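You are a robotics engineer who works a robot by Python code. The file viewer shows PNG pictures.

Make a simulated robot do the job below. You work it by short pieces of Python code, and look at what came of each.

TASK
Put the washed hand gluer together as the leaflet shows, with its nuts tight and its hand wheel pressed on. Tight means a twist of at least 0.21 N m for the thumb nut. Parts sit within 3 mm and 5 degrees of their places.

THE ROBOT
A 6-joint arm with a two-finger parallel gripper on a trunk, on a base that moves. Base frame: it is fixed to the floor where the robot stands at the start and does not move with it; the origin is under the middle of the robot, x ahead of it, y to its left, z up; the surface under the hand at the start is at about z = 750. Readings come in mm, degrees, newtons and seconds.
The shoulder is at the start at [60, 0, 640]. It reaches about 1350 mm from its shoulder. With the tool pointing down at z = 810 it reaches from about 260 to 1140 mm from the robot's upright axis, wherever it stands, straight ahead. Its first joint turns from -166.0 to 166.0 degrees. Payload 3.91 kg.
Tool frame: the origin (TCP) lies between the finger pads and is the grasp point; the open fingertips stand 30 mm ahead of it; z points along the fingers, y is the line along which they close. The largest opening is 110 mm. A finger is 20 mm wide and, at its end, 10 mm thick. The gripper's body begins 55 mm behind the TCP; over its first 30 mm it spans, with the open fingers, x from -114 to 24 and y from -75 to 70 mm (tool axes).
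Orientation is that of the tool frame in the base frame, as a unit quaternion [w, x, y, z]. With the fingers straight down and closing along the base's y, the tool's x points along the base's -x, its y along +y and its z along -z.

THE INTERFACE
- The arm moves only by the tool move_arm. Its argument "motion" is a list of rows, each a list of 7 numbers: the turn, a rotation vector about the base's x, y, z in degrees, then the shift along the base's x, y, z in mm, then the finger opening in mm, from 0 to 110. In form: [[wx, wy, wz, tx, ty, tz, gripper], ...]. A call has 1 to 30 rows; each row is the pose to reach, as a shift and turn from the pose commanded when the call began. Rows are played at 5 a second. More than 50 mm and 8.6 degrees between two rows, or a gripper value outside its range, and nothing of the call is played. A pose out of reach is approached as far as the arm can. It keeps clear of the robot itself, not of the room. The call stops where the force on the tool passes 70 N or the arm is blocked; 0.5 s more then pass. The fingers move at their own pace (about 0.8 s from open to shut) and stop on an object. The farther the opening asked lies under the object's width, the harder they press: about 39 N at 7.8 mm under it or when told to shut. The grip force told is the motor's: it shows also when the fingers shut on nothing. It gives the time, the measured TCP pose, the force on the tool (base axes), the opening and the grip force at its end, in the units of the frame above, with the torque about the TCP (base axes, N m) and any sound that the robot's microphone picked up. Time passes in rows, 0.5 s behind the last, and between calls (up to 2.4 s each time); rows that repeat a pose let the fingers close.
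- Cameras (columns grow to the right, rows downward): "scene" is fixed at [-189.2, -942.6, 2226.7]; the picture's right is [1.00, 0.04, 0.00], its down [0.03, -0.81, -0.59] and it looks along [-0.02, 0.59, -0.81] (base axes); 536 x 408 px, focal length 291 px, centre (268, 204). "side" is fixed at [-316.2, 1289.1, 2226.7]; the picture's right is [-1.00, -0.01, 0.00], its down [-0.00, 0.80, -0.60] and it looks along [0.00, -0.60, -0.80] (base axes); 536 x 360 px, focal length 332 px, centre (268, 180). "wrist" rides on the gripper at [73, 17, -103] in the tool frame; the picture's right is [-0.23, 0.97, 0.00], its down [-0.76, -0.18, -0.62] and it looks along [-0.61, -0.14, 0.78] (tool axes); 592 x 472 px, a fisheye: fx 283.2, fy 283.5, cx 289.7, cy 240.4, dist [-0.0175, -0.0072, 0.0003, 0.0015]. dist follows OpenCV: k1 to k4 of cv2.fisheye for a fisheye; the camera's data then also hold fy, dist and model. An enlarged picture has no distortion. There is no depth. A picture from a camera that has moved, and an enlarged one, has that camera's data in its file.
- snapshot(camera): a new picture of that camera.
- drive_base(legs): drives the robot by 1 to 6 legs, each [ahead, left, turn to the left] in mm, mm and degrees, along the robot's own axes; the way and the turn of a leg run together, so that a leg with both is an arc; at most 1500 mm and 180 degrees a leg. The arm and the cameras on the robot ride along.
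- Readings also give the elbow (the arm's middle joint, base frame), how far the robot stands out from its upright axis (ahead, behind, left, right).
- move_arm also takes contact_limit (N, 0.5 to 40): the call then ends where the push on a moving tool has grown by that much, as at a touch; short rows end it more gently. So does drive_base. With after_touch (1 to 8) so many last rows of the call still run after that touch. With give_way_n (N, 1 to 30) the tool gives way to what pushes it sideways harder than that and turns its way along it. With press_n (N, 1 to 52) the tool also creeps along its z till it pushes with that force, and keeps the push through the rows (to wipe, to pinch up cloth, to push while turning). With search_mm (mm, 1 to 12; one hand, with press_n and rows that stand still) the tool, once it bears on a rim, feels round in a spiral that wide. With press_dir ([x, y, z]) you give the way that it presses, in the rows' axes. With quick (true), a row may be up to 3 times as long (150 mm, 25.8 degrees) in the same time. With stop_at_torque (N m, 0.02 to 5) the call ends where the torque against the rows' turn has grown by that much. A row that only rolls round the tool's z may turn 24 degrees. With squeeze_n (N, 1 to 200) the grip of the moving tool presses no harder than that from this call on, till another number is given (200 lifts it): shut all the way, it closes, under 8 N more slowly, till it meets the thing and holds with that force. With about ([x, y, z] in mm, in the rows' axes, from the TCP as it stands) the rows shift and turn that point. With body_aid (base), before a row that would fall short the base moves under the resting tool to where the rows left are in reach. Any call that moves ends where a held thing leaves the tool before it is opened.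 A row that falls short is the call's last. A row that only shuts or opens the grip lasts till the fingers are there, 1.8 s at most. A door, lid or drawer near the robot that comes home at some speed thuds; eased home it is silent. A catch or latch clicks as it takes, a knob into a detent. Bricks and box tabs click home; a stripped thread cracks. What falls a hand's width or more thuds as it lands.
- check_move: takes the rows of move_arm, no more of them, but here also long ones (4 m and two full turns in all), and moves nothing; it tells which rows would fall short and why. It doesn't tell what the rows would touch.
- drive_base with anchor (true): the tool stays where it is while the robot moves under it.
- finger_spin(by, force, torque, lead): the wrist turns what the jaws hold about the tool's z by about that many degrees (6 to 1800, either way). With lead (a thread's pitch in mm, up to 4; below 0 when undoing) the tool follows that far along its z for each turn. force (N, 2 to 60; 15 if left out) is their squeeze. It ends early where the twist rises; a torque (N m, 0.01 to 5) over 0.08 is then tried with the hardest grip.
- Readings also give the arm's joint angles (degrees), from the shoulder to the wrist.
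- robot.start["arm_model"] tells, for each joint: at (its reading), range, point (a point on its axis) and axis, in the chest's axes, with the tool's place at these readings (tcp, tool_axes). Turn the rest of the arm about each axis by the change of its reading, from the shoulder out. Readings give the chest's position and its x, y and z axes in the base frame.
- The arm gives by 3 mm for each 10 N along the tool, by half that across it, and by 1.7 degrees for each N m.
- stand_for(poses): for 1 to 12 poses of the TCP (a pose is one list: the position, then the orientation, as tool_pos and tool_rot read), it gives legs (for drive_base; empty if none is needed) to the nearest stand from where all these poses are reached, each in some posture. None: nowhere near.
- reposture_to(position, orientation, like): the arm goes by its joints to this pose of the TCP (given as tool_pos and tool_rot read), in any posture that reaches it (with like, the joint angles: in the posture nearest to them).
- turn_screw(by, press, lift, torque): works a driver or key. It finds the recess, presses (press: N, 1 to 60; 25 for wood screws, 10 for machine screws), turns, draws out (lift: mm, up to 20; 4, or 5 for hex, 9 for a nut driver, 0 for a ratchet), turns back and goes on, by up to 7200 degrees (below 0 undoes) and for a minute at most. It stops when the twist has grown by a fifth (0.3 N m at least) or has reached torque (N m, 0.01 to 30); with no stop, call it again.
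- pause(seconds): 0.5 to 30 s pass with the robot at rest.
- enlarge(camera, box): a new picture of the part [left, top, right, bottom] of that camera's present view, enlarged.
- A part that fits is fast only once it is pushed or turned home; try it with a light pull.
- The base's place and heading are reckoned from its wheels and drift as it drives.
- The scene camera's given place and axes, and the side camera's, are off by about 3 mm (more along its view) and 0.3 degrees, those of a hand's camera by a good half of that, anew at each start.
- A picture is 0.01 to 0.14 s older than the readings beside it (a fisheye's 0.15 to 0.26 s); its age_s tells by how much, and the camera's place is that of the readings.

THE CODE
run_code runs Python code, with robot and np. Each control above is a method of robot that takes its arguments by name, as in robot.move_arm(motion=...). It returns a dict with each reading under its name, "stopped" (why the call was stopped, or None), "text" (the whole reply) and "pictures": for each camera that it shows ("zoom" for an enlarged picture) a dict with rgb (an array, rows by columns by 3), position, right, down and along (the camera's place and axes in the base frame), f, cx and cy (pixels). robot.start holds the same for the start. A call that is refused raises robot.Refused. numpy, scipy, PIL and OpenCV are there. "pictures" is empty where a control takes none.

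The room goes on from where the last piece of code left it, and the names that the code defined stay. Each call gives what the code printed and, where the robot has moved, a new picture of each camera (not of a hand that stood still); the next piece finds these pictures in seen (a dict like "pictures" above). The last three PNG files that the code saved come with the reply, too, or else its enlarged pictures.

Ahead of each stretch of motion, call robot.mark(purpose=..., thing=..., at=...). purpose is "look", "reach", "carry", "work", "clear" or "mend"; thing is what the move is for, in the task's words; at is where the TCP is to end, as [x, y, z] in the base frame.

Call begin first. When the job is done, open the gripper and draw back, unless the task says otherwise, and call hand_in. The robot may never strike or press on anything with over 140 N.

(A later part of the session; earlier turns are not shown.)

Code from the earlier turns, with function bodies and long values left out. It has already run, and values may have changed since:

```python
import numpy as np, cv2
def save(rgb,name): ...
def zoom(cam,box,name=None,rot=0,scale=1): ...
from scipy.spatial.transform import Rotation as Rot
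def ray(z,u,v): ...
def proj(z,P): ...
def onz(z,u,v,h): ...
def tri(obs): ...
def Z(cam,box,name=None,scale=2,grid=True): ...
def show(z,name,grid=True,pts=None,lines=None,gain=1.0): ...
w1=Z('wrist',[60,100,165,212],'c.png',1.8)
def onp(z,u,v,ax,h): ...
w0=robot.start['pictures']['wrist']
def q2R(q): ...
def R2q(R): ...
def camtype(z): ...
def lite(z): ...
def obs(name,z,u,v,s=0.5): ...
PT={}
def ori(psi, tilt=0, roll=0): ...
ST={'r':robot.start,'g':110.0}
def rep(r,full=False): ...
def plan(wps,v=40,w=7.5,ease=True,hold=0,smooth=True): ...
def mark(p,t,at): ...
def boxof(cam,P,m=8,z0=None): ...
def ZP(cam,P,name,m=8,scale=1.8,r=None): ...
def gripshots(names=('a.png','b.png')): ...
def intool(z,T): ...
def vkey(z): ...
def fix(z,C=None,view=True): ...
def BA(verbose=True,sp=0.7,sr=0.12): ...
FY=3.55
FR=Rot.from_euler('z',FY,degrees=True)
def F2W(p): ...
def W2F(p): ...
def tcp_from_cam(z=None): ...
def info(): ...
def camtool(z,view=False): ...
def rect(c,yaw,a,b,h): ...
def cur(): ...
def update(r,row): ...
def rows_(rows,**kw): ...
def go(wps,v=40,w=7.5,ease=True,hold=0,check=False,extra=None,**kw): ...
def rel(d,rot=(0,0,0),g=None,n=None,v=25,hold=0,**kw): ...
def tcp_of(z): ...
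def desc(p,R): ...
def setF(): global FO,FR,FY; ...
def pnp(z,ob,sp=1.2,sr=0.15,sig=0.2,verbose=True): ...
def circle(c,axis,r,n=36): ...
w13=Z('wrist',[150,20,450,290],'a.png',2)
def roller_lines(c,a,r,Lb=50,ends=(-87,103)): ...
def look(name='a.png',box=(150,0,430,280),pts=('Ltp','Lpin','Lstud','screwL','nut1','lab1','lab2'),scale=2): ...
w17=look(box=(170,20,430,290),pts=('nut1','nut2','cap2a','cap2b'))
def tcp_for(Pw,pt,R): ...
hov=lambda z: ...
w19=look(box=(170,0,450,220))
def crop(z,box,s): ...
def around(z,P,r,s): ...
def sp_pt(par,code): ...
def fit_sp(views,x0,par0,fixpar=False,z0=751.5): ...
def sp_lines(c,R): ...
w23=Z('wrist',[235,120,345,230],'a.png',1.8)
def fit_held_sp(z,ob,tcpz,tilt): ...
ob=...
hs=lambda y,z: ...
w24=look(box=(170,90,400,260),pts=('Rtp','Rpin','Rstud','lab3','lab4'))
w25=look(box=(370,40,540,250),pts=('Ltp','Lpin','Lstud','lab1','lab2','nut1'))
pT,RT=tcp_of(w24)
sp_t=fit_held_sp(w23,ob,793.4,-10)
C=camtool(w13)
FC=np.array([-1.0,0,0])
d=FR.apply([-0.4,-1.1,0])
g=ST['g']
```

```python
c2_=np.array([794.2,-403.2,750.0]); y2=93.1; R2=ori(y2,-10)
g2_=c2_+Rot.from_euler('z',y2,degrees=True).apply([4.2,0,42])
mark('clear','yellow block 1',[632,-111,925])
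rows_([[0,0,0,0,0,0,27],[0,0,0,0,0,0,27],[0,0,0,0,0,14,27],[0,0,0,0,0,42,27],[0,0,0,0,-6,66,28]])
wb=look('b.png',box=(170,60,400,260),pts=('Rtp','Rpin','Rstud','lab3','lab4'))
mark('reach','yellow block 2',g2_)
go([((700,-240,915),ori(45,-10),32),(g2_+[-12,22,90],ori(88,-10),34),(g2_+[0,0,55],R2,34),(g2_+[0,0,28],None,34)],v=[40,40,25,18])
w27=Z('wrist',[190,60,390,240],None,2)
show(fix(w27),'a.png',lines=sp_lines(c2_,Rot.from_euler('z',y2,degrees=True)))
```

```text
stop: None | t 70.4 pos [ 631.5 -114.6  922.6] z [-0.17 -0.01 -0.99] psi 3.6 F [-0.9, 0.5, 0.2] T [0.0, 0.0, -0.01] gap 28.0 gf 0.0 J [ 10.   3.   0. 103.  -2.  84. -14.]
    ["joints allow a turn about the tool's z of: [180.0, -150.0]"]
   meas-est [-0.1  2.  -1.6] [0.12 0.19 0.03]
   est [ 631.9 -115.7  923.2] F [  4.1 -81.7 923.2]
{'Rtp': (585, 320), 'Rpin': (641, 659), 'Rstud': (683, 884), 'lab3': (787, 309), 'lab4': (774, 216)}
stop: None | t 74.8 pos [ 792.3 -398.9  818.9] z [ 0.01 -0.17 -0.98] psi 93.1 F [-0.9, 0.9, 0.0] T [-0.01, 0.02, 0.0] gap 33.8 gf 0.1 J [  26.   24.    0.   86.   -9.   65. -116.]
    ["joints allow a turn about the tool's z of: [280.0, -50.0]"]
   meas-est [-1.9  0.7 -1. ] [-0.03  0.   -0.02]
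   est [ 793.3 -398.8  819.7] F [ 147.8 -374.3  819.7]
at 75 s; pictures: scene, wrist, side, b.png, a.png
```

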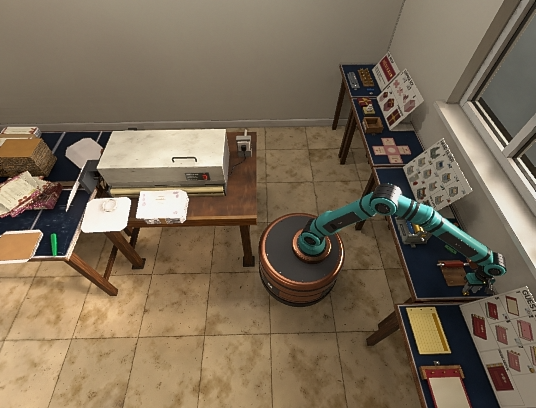

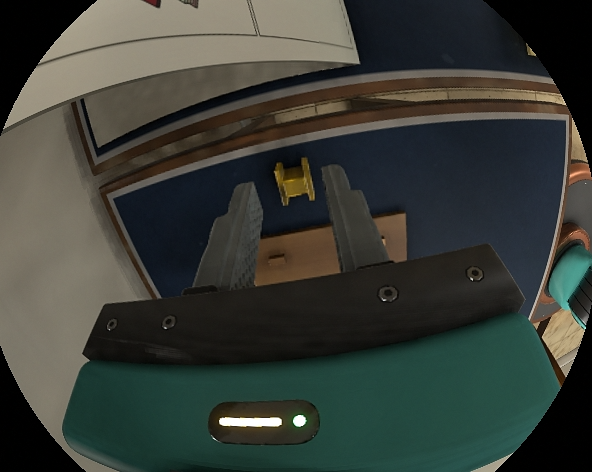

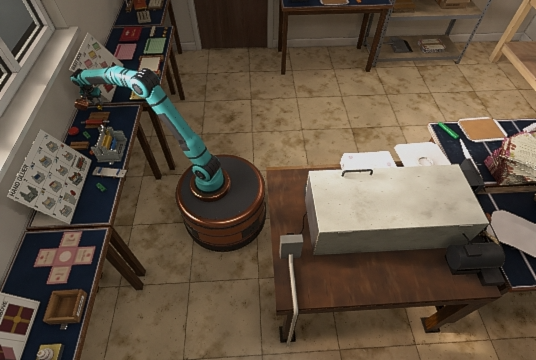

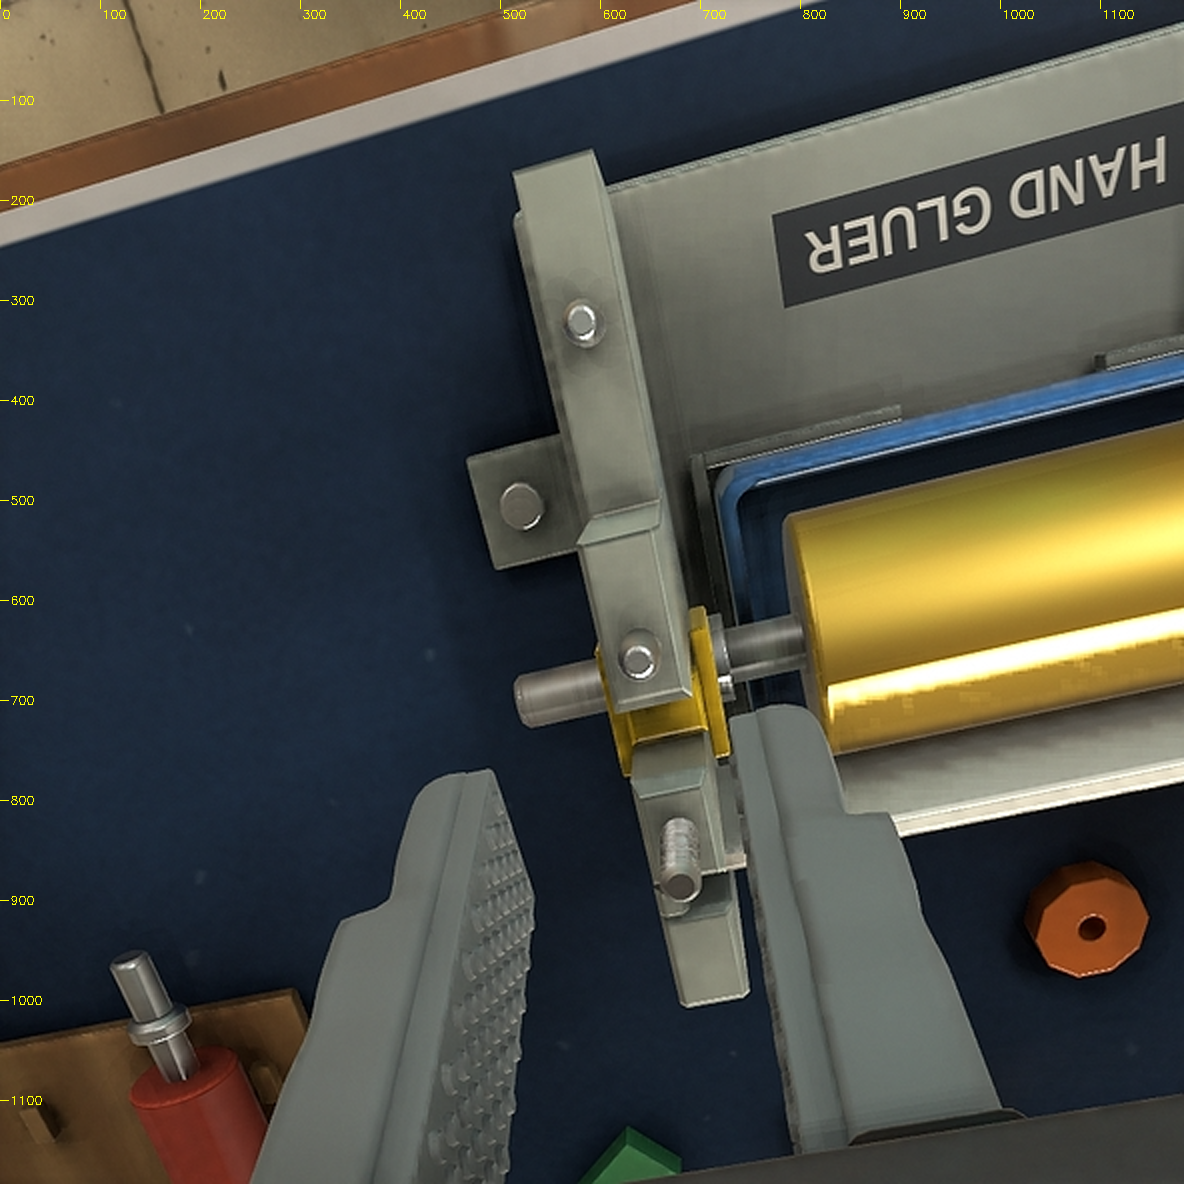

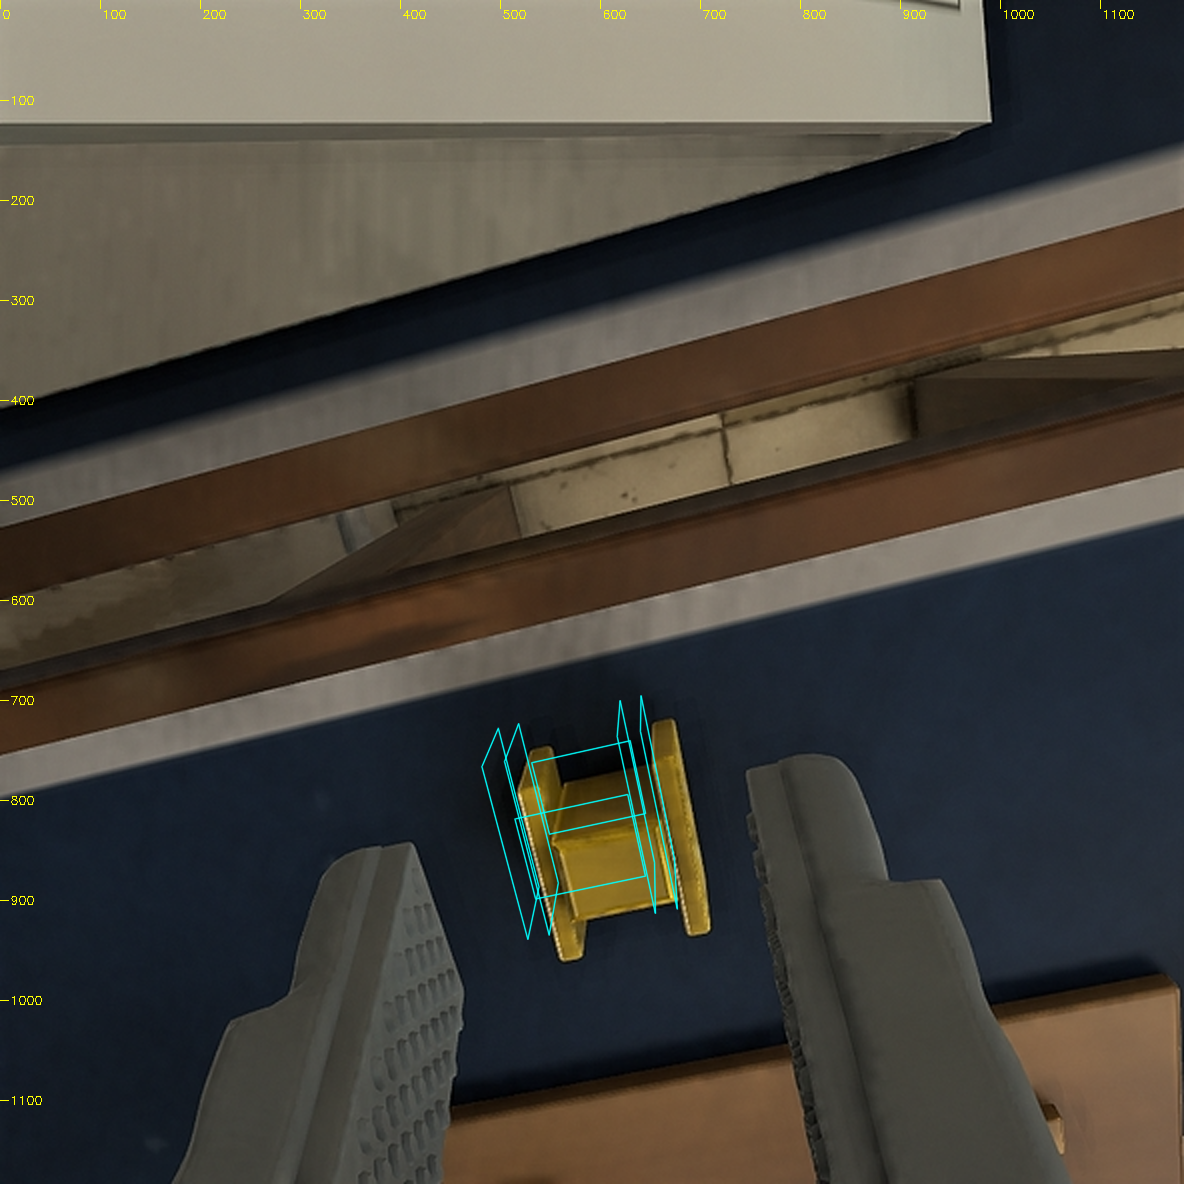

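```python
W=fix(w27); pT,RT=tcp_of(w27)
print('skirting',W2F(onz(W,394,508,0)),W2F(onz(W,340,520,100)))
q=np.array([onz(W,u,v,773.2) for u,v in [(518,790),(561,961),(679,759),(711,932)]]); c=q.mean(0); print(c,desc(pT,RT))
dd=(q[1]-q[0]+q[3]-q[2]); yw=np.degrees(np.arctan2(dd[1],dd[0])); print('yaw',yw)
tgt=np.array([c[0],c[1],750])+Rot.from_euler('z',93,degrees=True).apply([4.2,0,42]); d=tgt-(pT+RT.apply(FC)); print(d)
d[2]=-27.5
rows_([[0,0,0,d[0]/2,d[1]/2,-13,32],[0,0,0,*d,28],[0,0,0,*d,27],[0,0,0,*d,8],[0,0,0,*d,8]],squeeze_n=25)
w28=Z('wrist',[235,120,345,230],'a.png',1.8)
```

```text
skirting [ 301.24 -390.94    0.  ] [ 314.87 -395.64  100.  ]
[ 790.42 -399.53  773.2 ] W [ 791.9 -397.7  819. ] F [ 146.4 -373.2  819. ] zF(deg) [-0.15 -9.95] psiF 89.51
yaw 92.70400543447747
[ -1.61   1.41 -26.87]
stop: None | t 76.7 pos [ 791.9 -397.5  791.5] z [ 0.01 -0.17 -0.98] psi 93.1 F [-0.2, 0.6, -0.4] T [-0.02, 0.04, 0.05] gap 18.0 gf 21.9 J [  26.   24.    0.   88.  -10.   63. -116.]
    ['mean force: [-0.01, -0.03, -0.01]', "joints allow a turn about the tool's z of: [280.0, -50.0]"]
   meas-est [0.4 0.  0.2] [ 0.18  0.18 -0.01]
   est [ 791.8 -397.4  792.2] F [ 146.4 -372.8  792.2]
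at 77 s; pictures: scene, wrist, side, a.png
```

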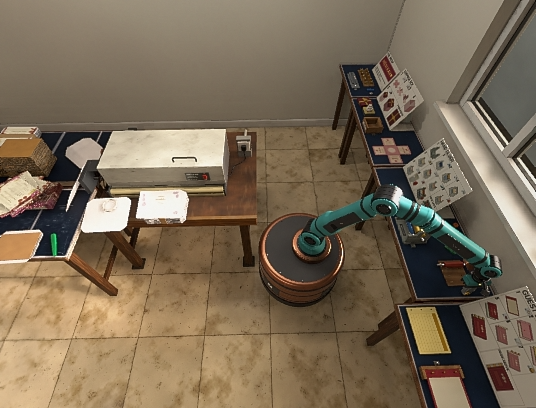

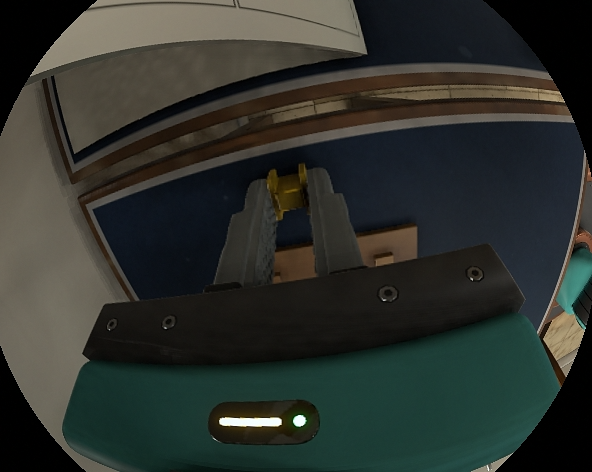

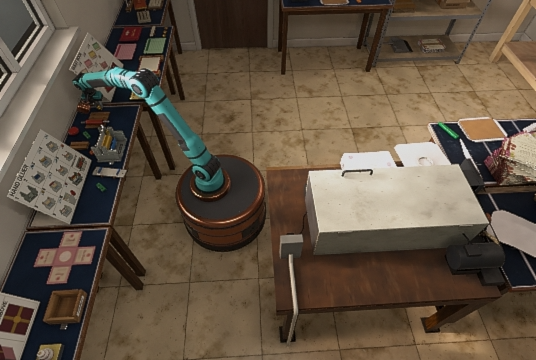

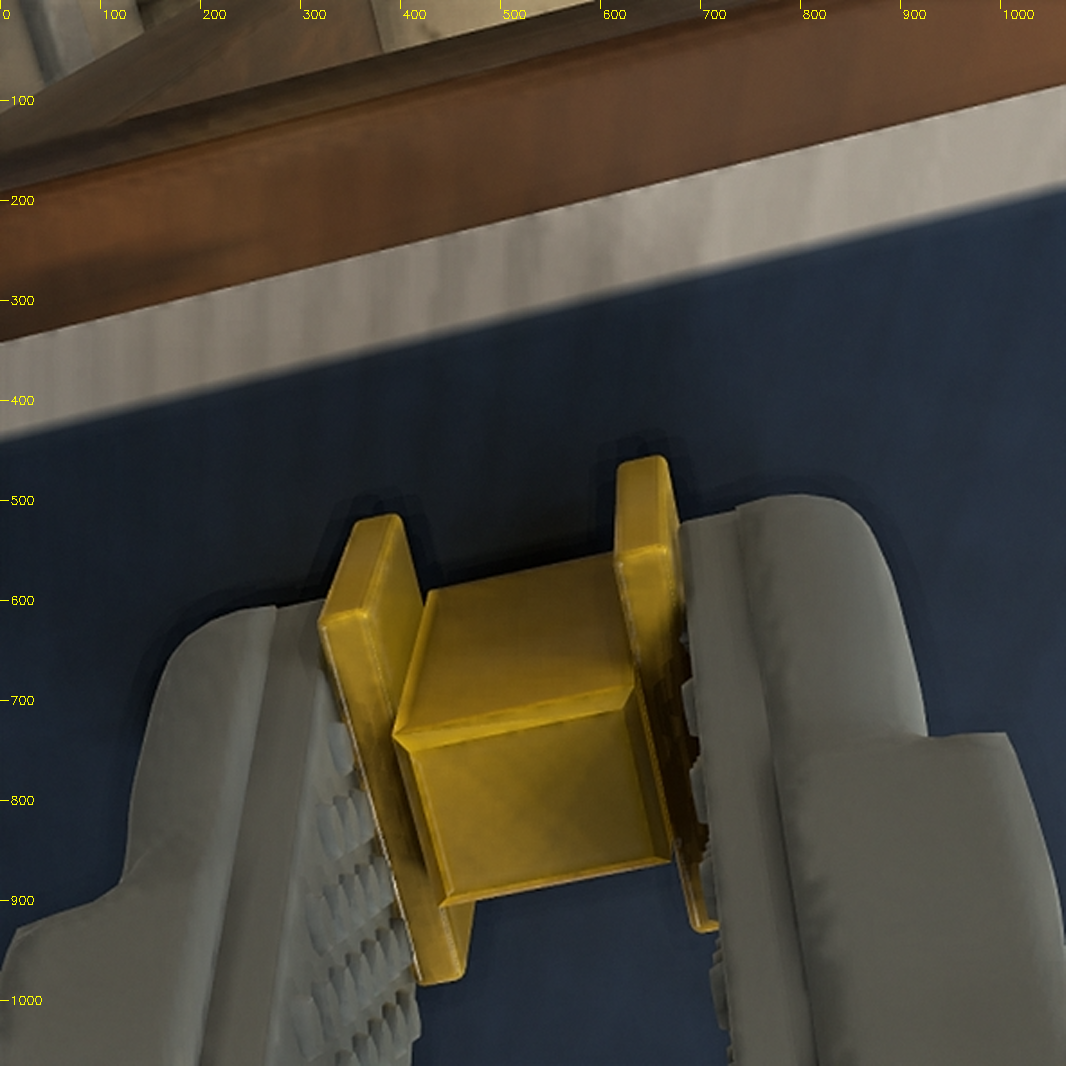

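```python
Rs=ori(FY,-10); sp_t=np.array([-2.9,0.1,42.1])
mark('carry','yellow block 2',hs(76,816))
p,R=cur()
go([(p+[0,4,45],None,None),((745,-300,905),ori(72,-10),None),((660,-90,940),ori(22,-10),None),(hs(76,896)+[2,-16,0],Rs,None),(hs(76,890),None,None),(hs(76,869),None,None)],v=[30,42,42,40,18,12])
w29=look(box=(150,70,400,260),pts=('Ltp','Lpin','Lstud','lab1','lab2','screwL','nut1'))
```

```text
stop: None | t 81.3 pos [623.5  43.7 911.1] z [-0.18 -0.01 -0.98] psi 3.6 F [0.0, -0.3, 0.1] T [0.01, 0.03, -0.01] gap 18.0 gf 22.5 J [ -4.   1.   0. 106.   0.  83.   1.]
    ["joints allow a turn about the tool's z of: [170.0, -170.0]"]
   meas-est [1.  1.9 0.1] [0.   0.24 0.05]
   est [622.7  42.1 911. ] F [  4.7  76.3 911. ]
{'Ltp': (594, 325), 'Lpin': (647, 654), 'Lstud': (689, 874), 'lab1': (454, 318), 'lab2': (476, 400), 'screwL': (774, 449), 'nut1': (556, 1001)}
at 81 s; pictures: scene, wrist, side, a.png
```

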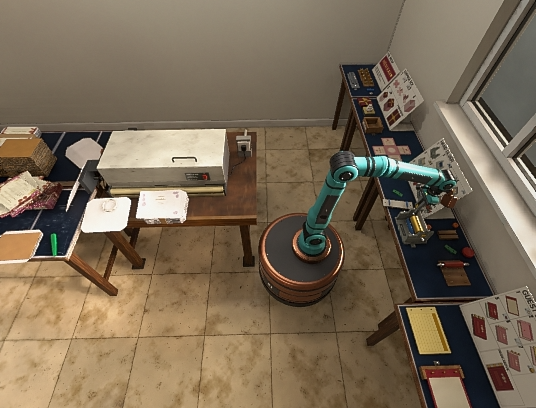

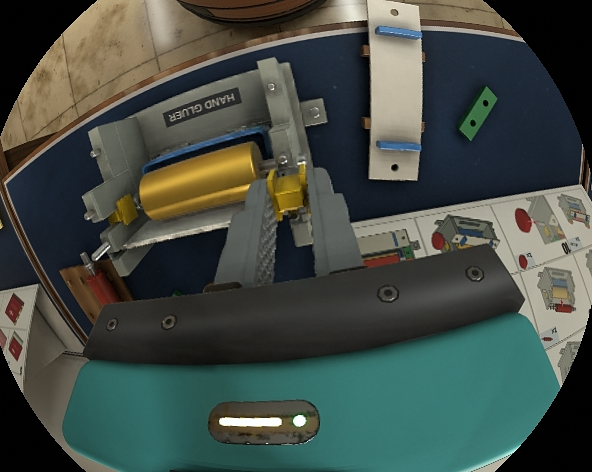

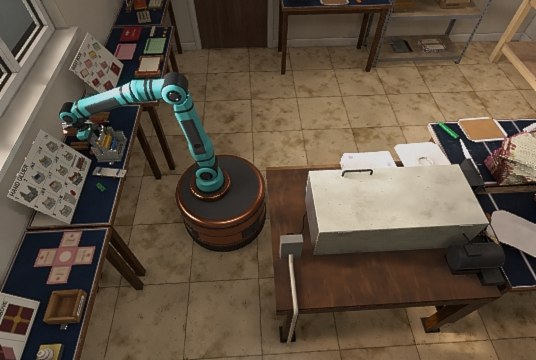

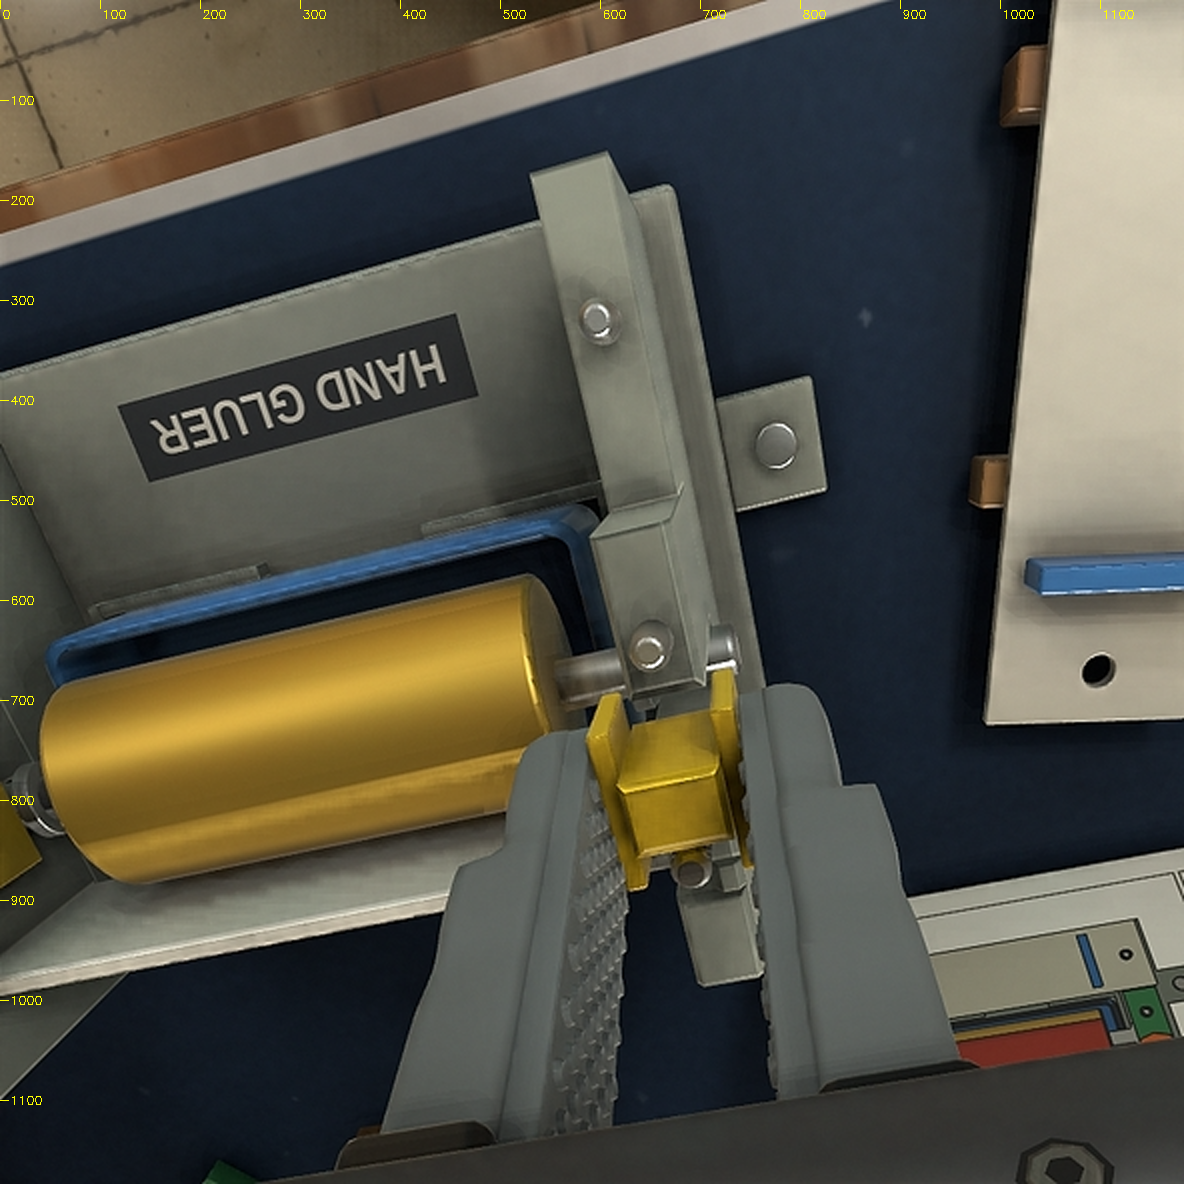

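```python
o29={'Ltp':(596,319),'Lpin':(648,651),'Lstud':(692,872),'lab1':(456,314),'lab2':(478,397),'lab3':(149,482),'lab4':(118,406),'screwL':(777,445),'ftL':(1099,670)}
pT,RT=pnp(w29,o29,sp=1.5,sr=0.2)
b=W2F(pT+RT.apply(sp_t)); print(b)
wf=Z('wrist',[345,0,510,200],'b.png',2)
d=FR.apply([-b[0],76-b[1]-0.2,0]); g=ST['g']
if np.linalg.norm(d)<4:
    r=rows_([[0,0,0,d[0],d[1],-2,g]]+[[0,0,0,d[0],d[1],-k,g] for k in (5,8,11,14,18,23,28,33,38,43,47,50,53,56,58)],contact_limit=7)
    w30=look(box=(170,60,400,260),pts=('Ltp','Lpin','Lstud'))
```

```text
pnp res [0.18 0.12 0.23 0.18 0.26 0.12 0.26 0.18 0.1 ] corr [-0.13  0.07  0.2  -0.14 -0.05 -0.09] 
   W [623.8  43.1 911. ] F [  5.9  77.3 911. ] zF(deg) [-10.1   -0.07] psiF 0.14
[  1.29  77.32 869.04]
stop: stopped in row 7: the force on the tool changed by as much as was asked; the commanded pose now lies on the row's line, as far along as the tool got | t 83.2 pos [622.2  39.1 900.3] z [-0.17 -0.01 -0.98] psi 3.6 F [4.5, -0.3, -1.6] T [-0.01, -0.19, -0.02] gap 18.0 gf 22.2 J [ -4.   1.   0. 107.   0.  82.   0.]
    ["joints allow a turn about the tool's z of: [170.0, -170.0]", "stopped in row 7: the force on the tool changed by as much as was asked; the commanded pose now lies on the row's line, as far along as the tool got"]
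   est [622.8  39.1 900. ] F [  4.6  73.3 900. ]
{'Ltp': (557, 312), 'Lpin': (619, 697), 'Lstud': (668, 952)}
at 83 s; pictures: scene, wrist, side, b.png, a.png
```

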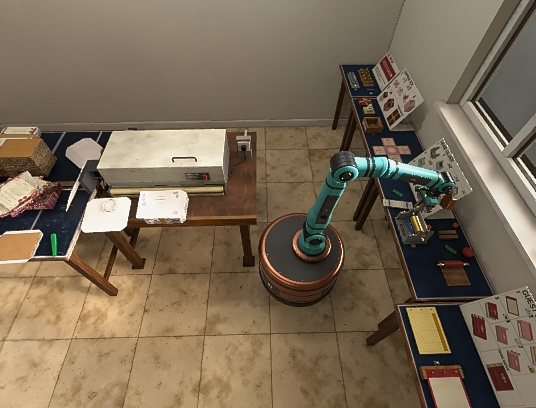

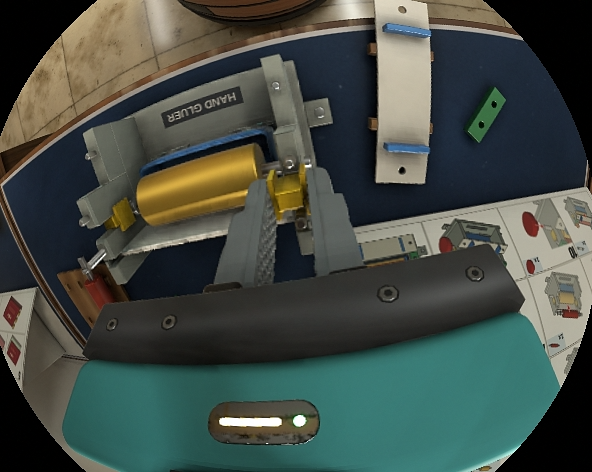

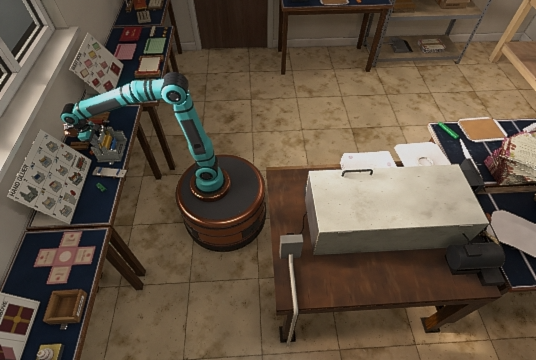

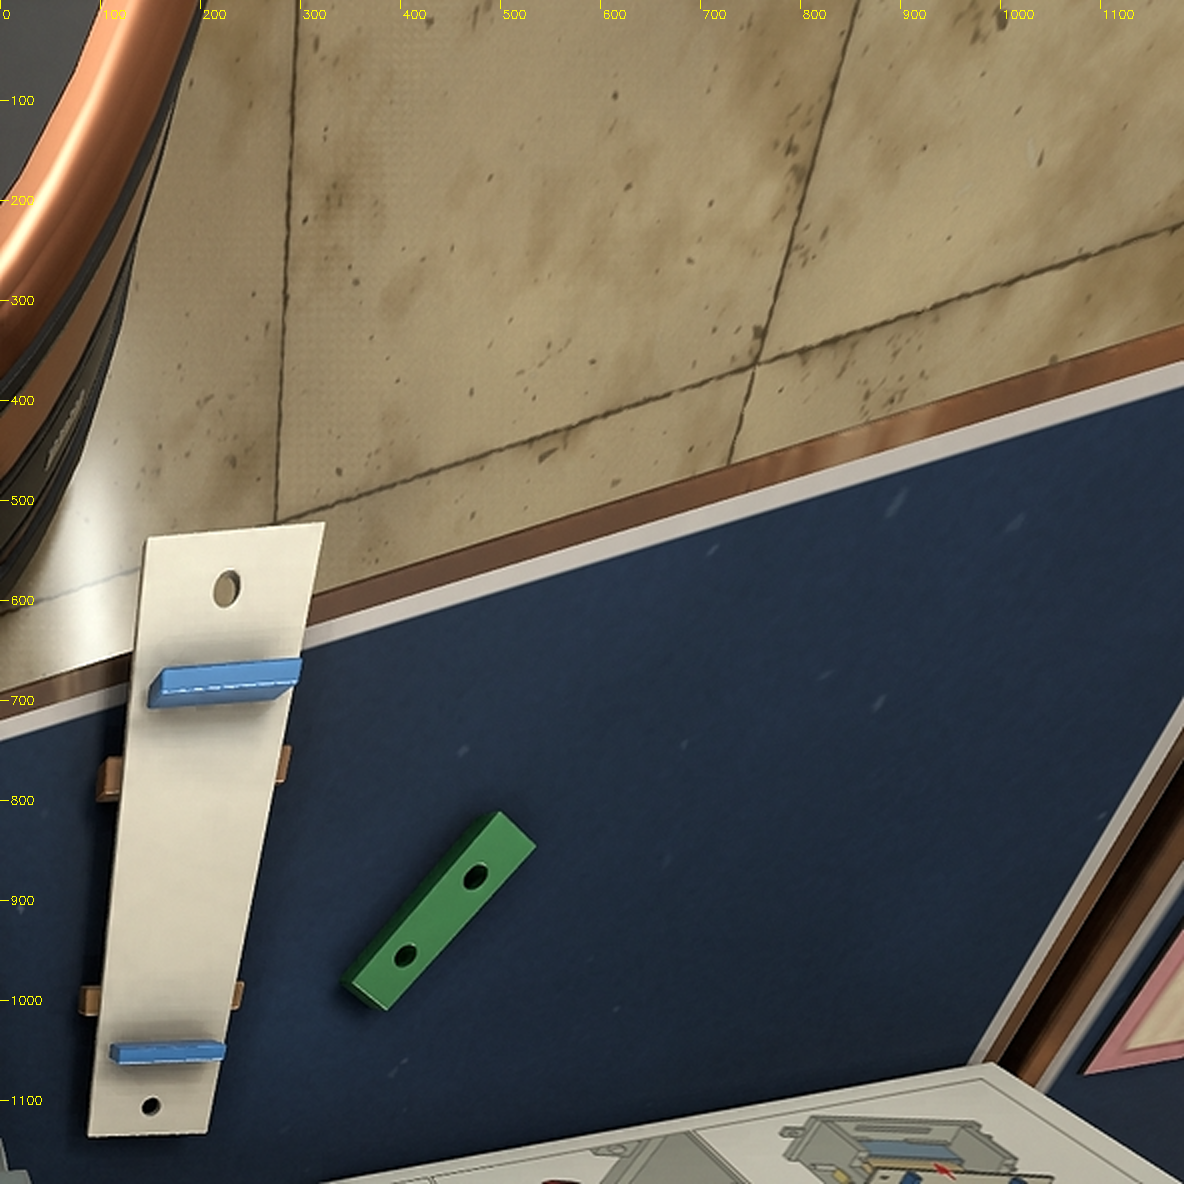

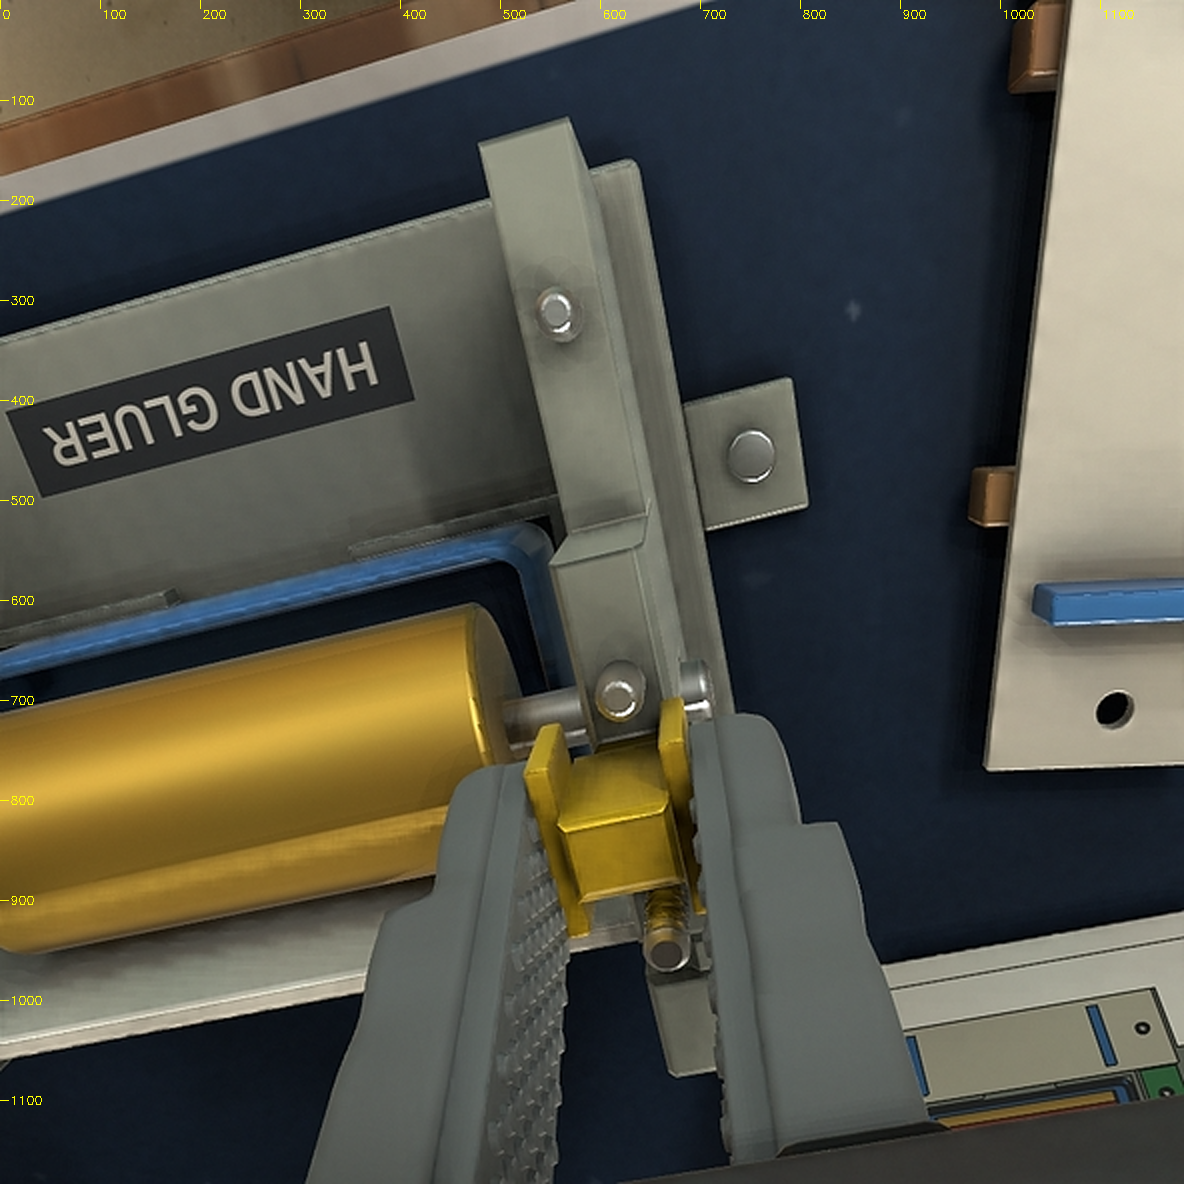

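```python
pT,RT=pnp(w30,{'Ltp':(556,310),'Lpin':(617,696),'Lstud':(667,951),'lab1':(390,307),'lab2':(415,399),'lab3':(42,497),'lab4':(6,412),'screwL':(752,456),'ftL':(1114,709)},sp=1.5,sr=0.2)
b=W2F(pT+RT.apply(sp_t)); print(b)
```

```text
pnp res [0.24 0.16 0.13 0.21 0.09 0.09 0.05 0.16 0.15] corr [ 0.32  0.41 -0.57  0.04 -0.05 -0.08] 
   W [623.4  39.3 900.3] F [  5.2  73.4 900.3] zF(deg) [-9.99 -0.03] psiF 0.16
[  0.75  73.5  858.35]
at 83 s; pictures: none, as the robot has not moved
```

```python
d=FR.apply([1.0,2.2,0]); g=ST['g']
r=rows_([[0,0,0,d[0],d[1],0.5,g],[0,0,0,d[0],d[1],0,g]]+[[0,0,0,d[0],d[1],-k,g] for k in (2,5,9,14,19,24,29,34,38,41,44,47)],contact_limit=7)
w30=look(box=(170,60,400,260),pts=('Ltp','Lpin','Lstud'))
```

```text
stop: stopped in row 14: the force on the tool changed by as much as was asked; the commanded pose now lies on the row's line, as far along as the tool got | t 86.8 pos [622.6  42.7 858. ] z [-0.17 -0.01 -0.98] psi 3.6 F [1.4, -0.7, 1.5] T [-0.02, 0.01, 0.0] gap 18.0 gf 22.3 J [ -4.   3.   0. 110.   0.  77.   1.]
    ["joints allow a turn about the tool's z of: [170.0, -170.0]", "stopped in row 14: the force on the tool changed by as much as was asked; the commanded pose now lies on the row's line, as far along as the tool got"]
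   est [623.3  42.1 857.8] F [  5.3  76.3 857.8]
{'Ltp': (492, 288), 'Lpin': (572, 808), 'Lstud': (640, 1149)}
at 87 s; pictures: scene, wrist, side, a.png
```

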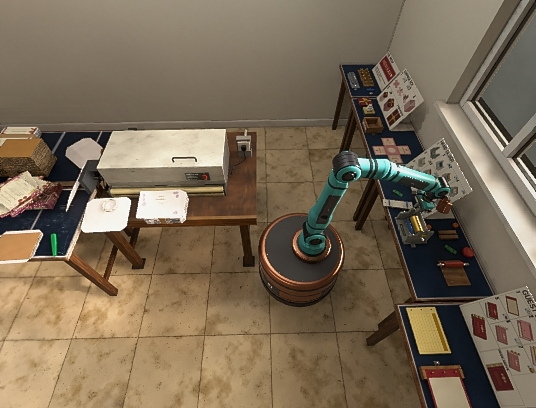

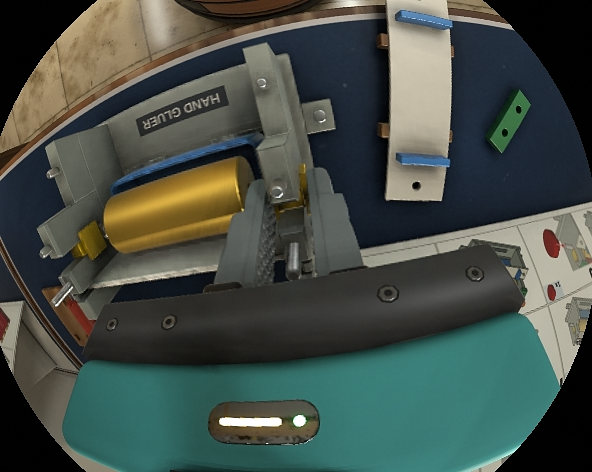

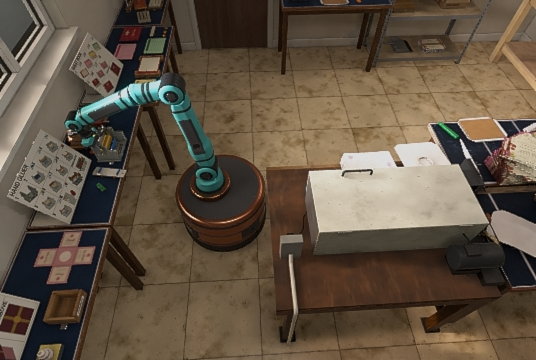

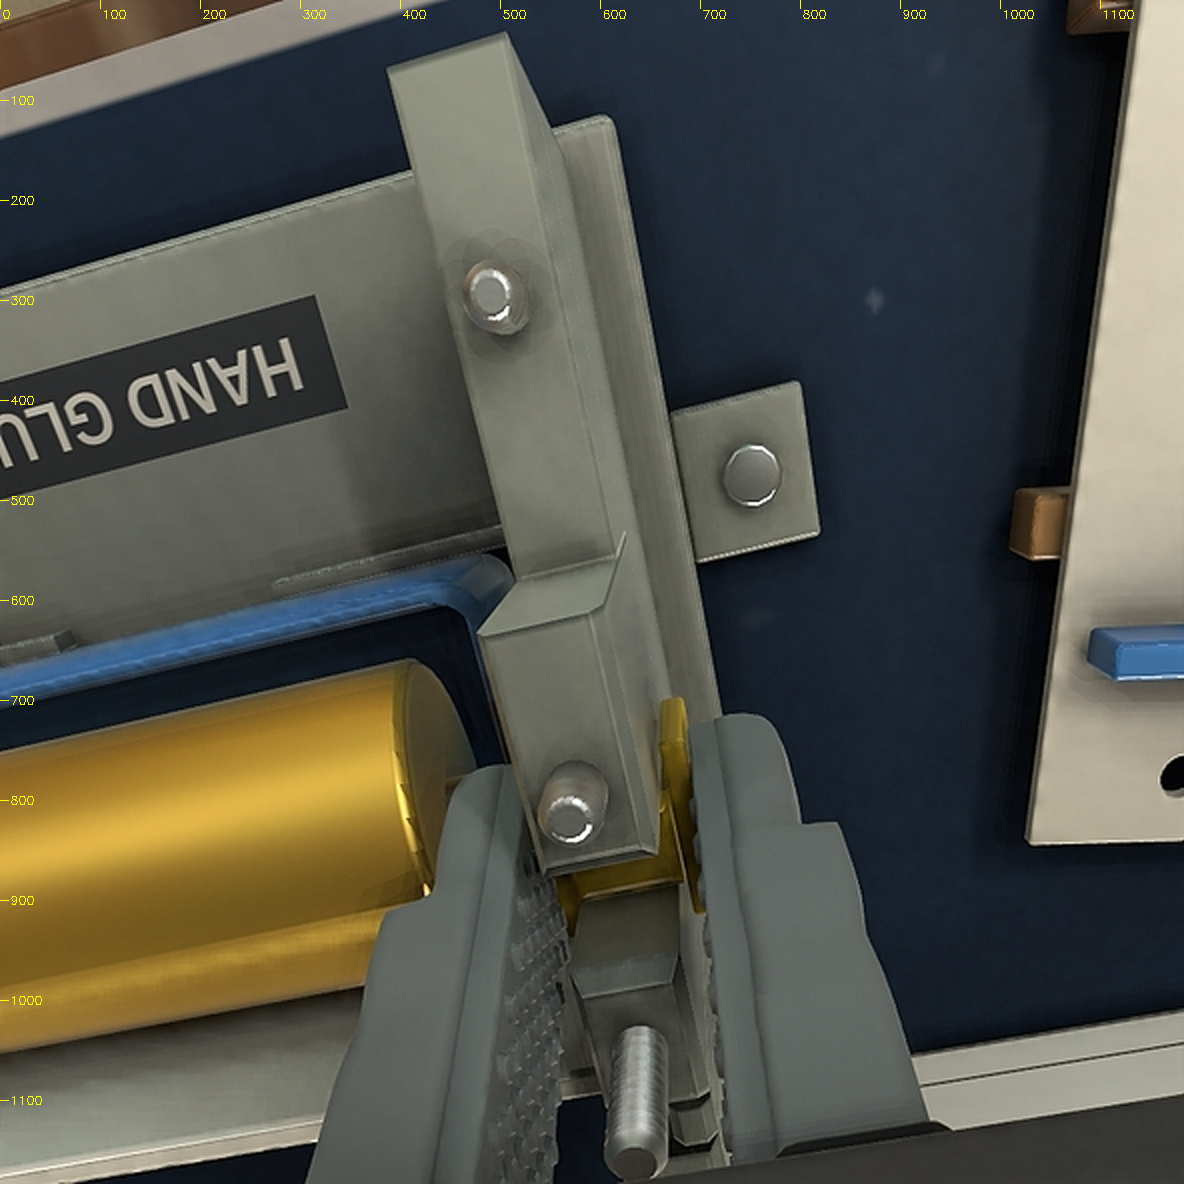

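```python
rc=np.array([774.3,-254.8,774.0]); ry=3.3; ra=Rot.from_euler('z',ry,degrees=True).apply([1,0,0])
mark('clear','yellow block 2',[623,42,925])
rows_([[0,0,0,0,0,0,27],[0,0,0,0,0,0,27],[0,0,0,0,0,14,27],[0,0,0,0,0,42,27],[0,0,0,0,-3,68,28]])
wb=look('b.png',box=(70,50,400,280),pts=('Ltp','Lpin','Lstud'))
mark('reach','red roller',rc+[0,0,37])
go([((680,-90,935),ori(-35,-5),70),(rc+[-12,24,110],ori(-82,0),105),(rc+[0,0,80],ori(ry-90),110),(rc+[0,0,58],None,110)],v=[40,40,22,14])
w31=Z('wrist',[110,80,470,290],None,2)
show(fix(w31),'a.png',lines=roller_lines(rc,ra,14,ends=(-86,86)))
```

```text
stop: None | t 89.3 pos [622.4  38.2 928.5] z [-0.18 -0.01 -0.98] psi 3.6 F [0.4, 0.1, 0.1] T [0.0, 0.02, 0.02] gap 28.0 gf 0.2 J [ -4.   1.   0. 104.   0.  85.   0.]
    ["joints allow a turn about the tool's z of: [170.0, -170.0]"]
   meas-est [-0.3 -0.6  2. ] [-0.05  0.2   0.15]
   est [623.1  38.8 926.8] F [  4.9  73.  926.8]
{'Ltp': (834, 514), 'Lpin': (864, 698), 'Lstud': (887, 822)}
stop: None | t 93.5 pos [ 775.4 -256.3  828.6] z [-0.   -0.01 -1.  ] psi -86.7 F [-0.8, 0.1, 0.4] T [0.0, 0.0, 0.01] gap 107.8 gf 0.1 J [20. 18.  0. 93. -0. 69. 67.]
    ["joints allow a turn about the tool's z of: [100.0, -240.0]"]
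   meas-est [ 0.6 -1.7 -3.2] [-0.31  0.17  0.02]
   est [ 774.5 -255.4  830.9] F [ 137.8 -230.   830.9]
at 94 s; pictures: scene, wrist, side, b.png, a.png
```

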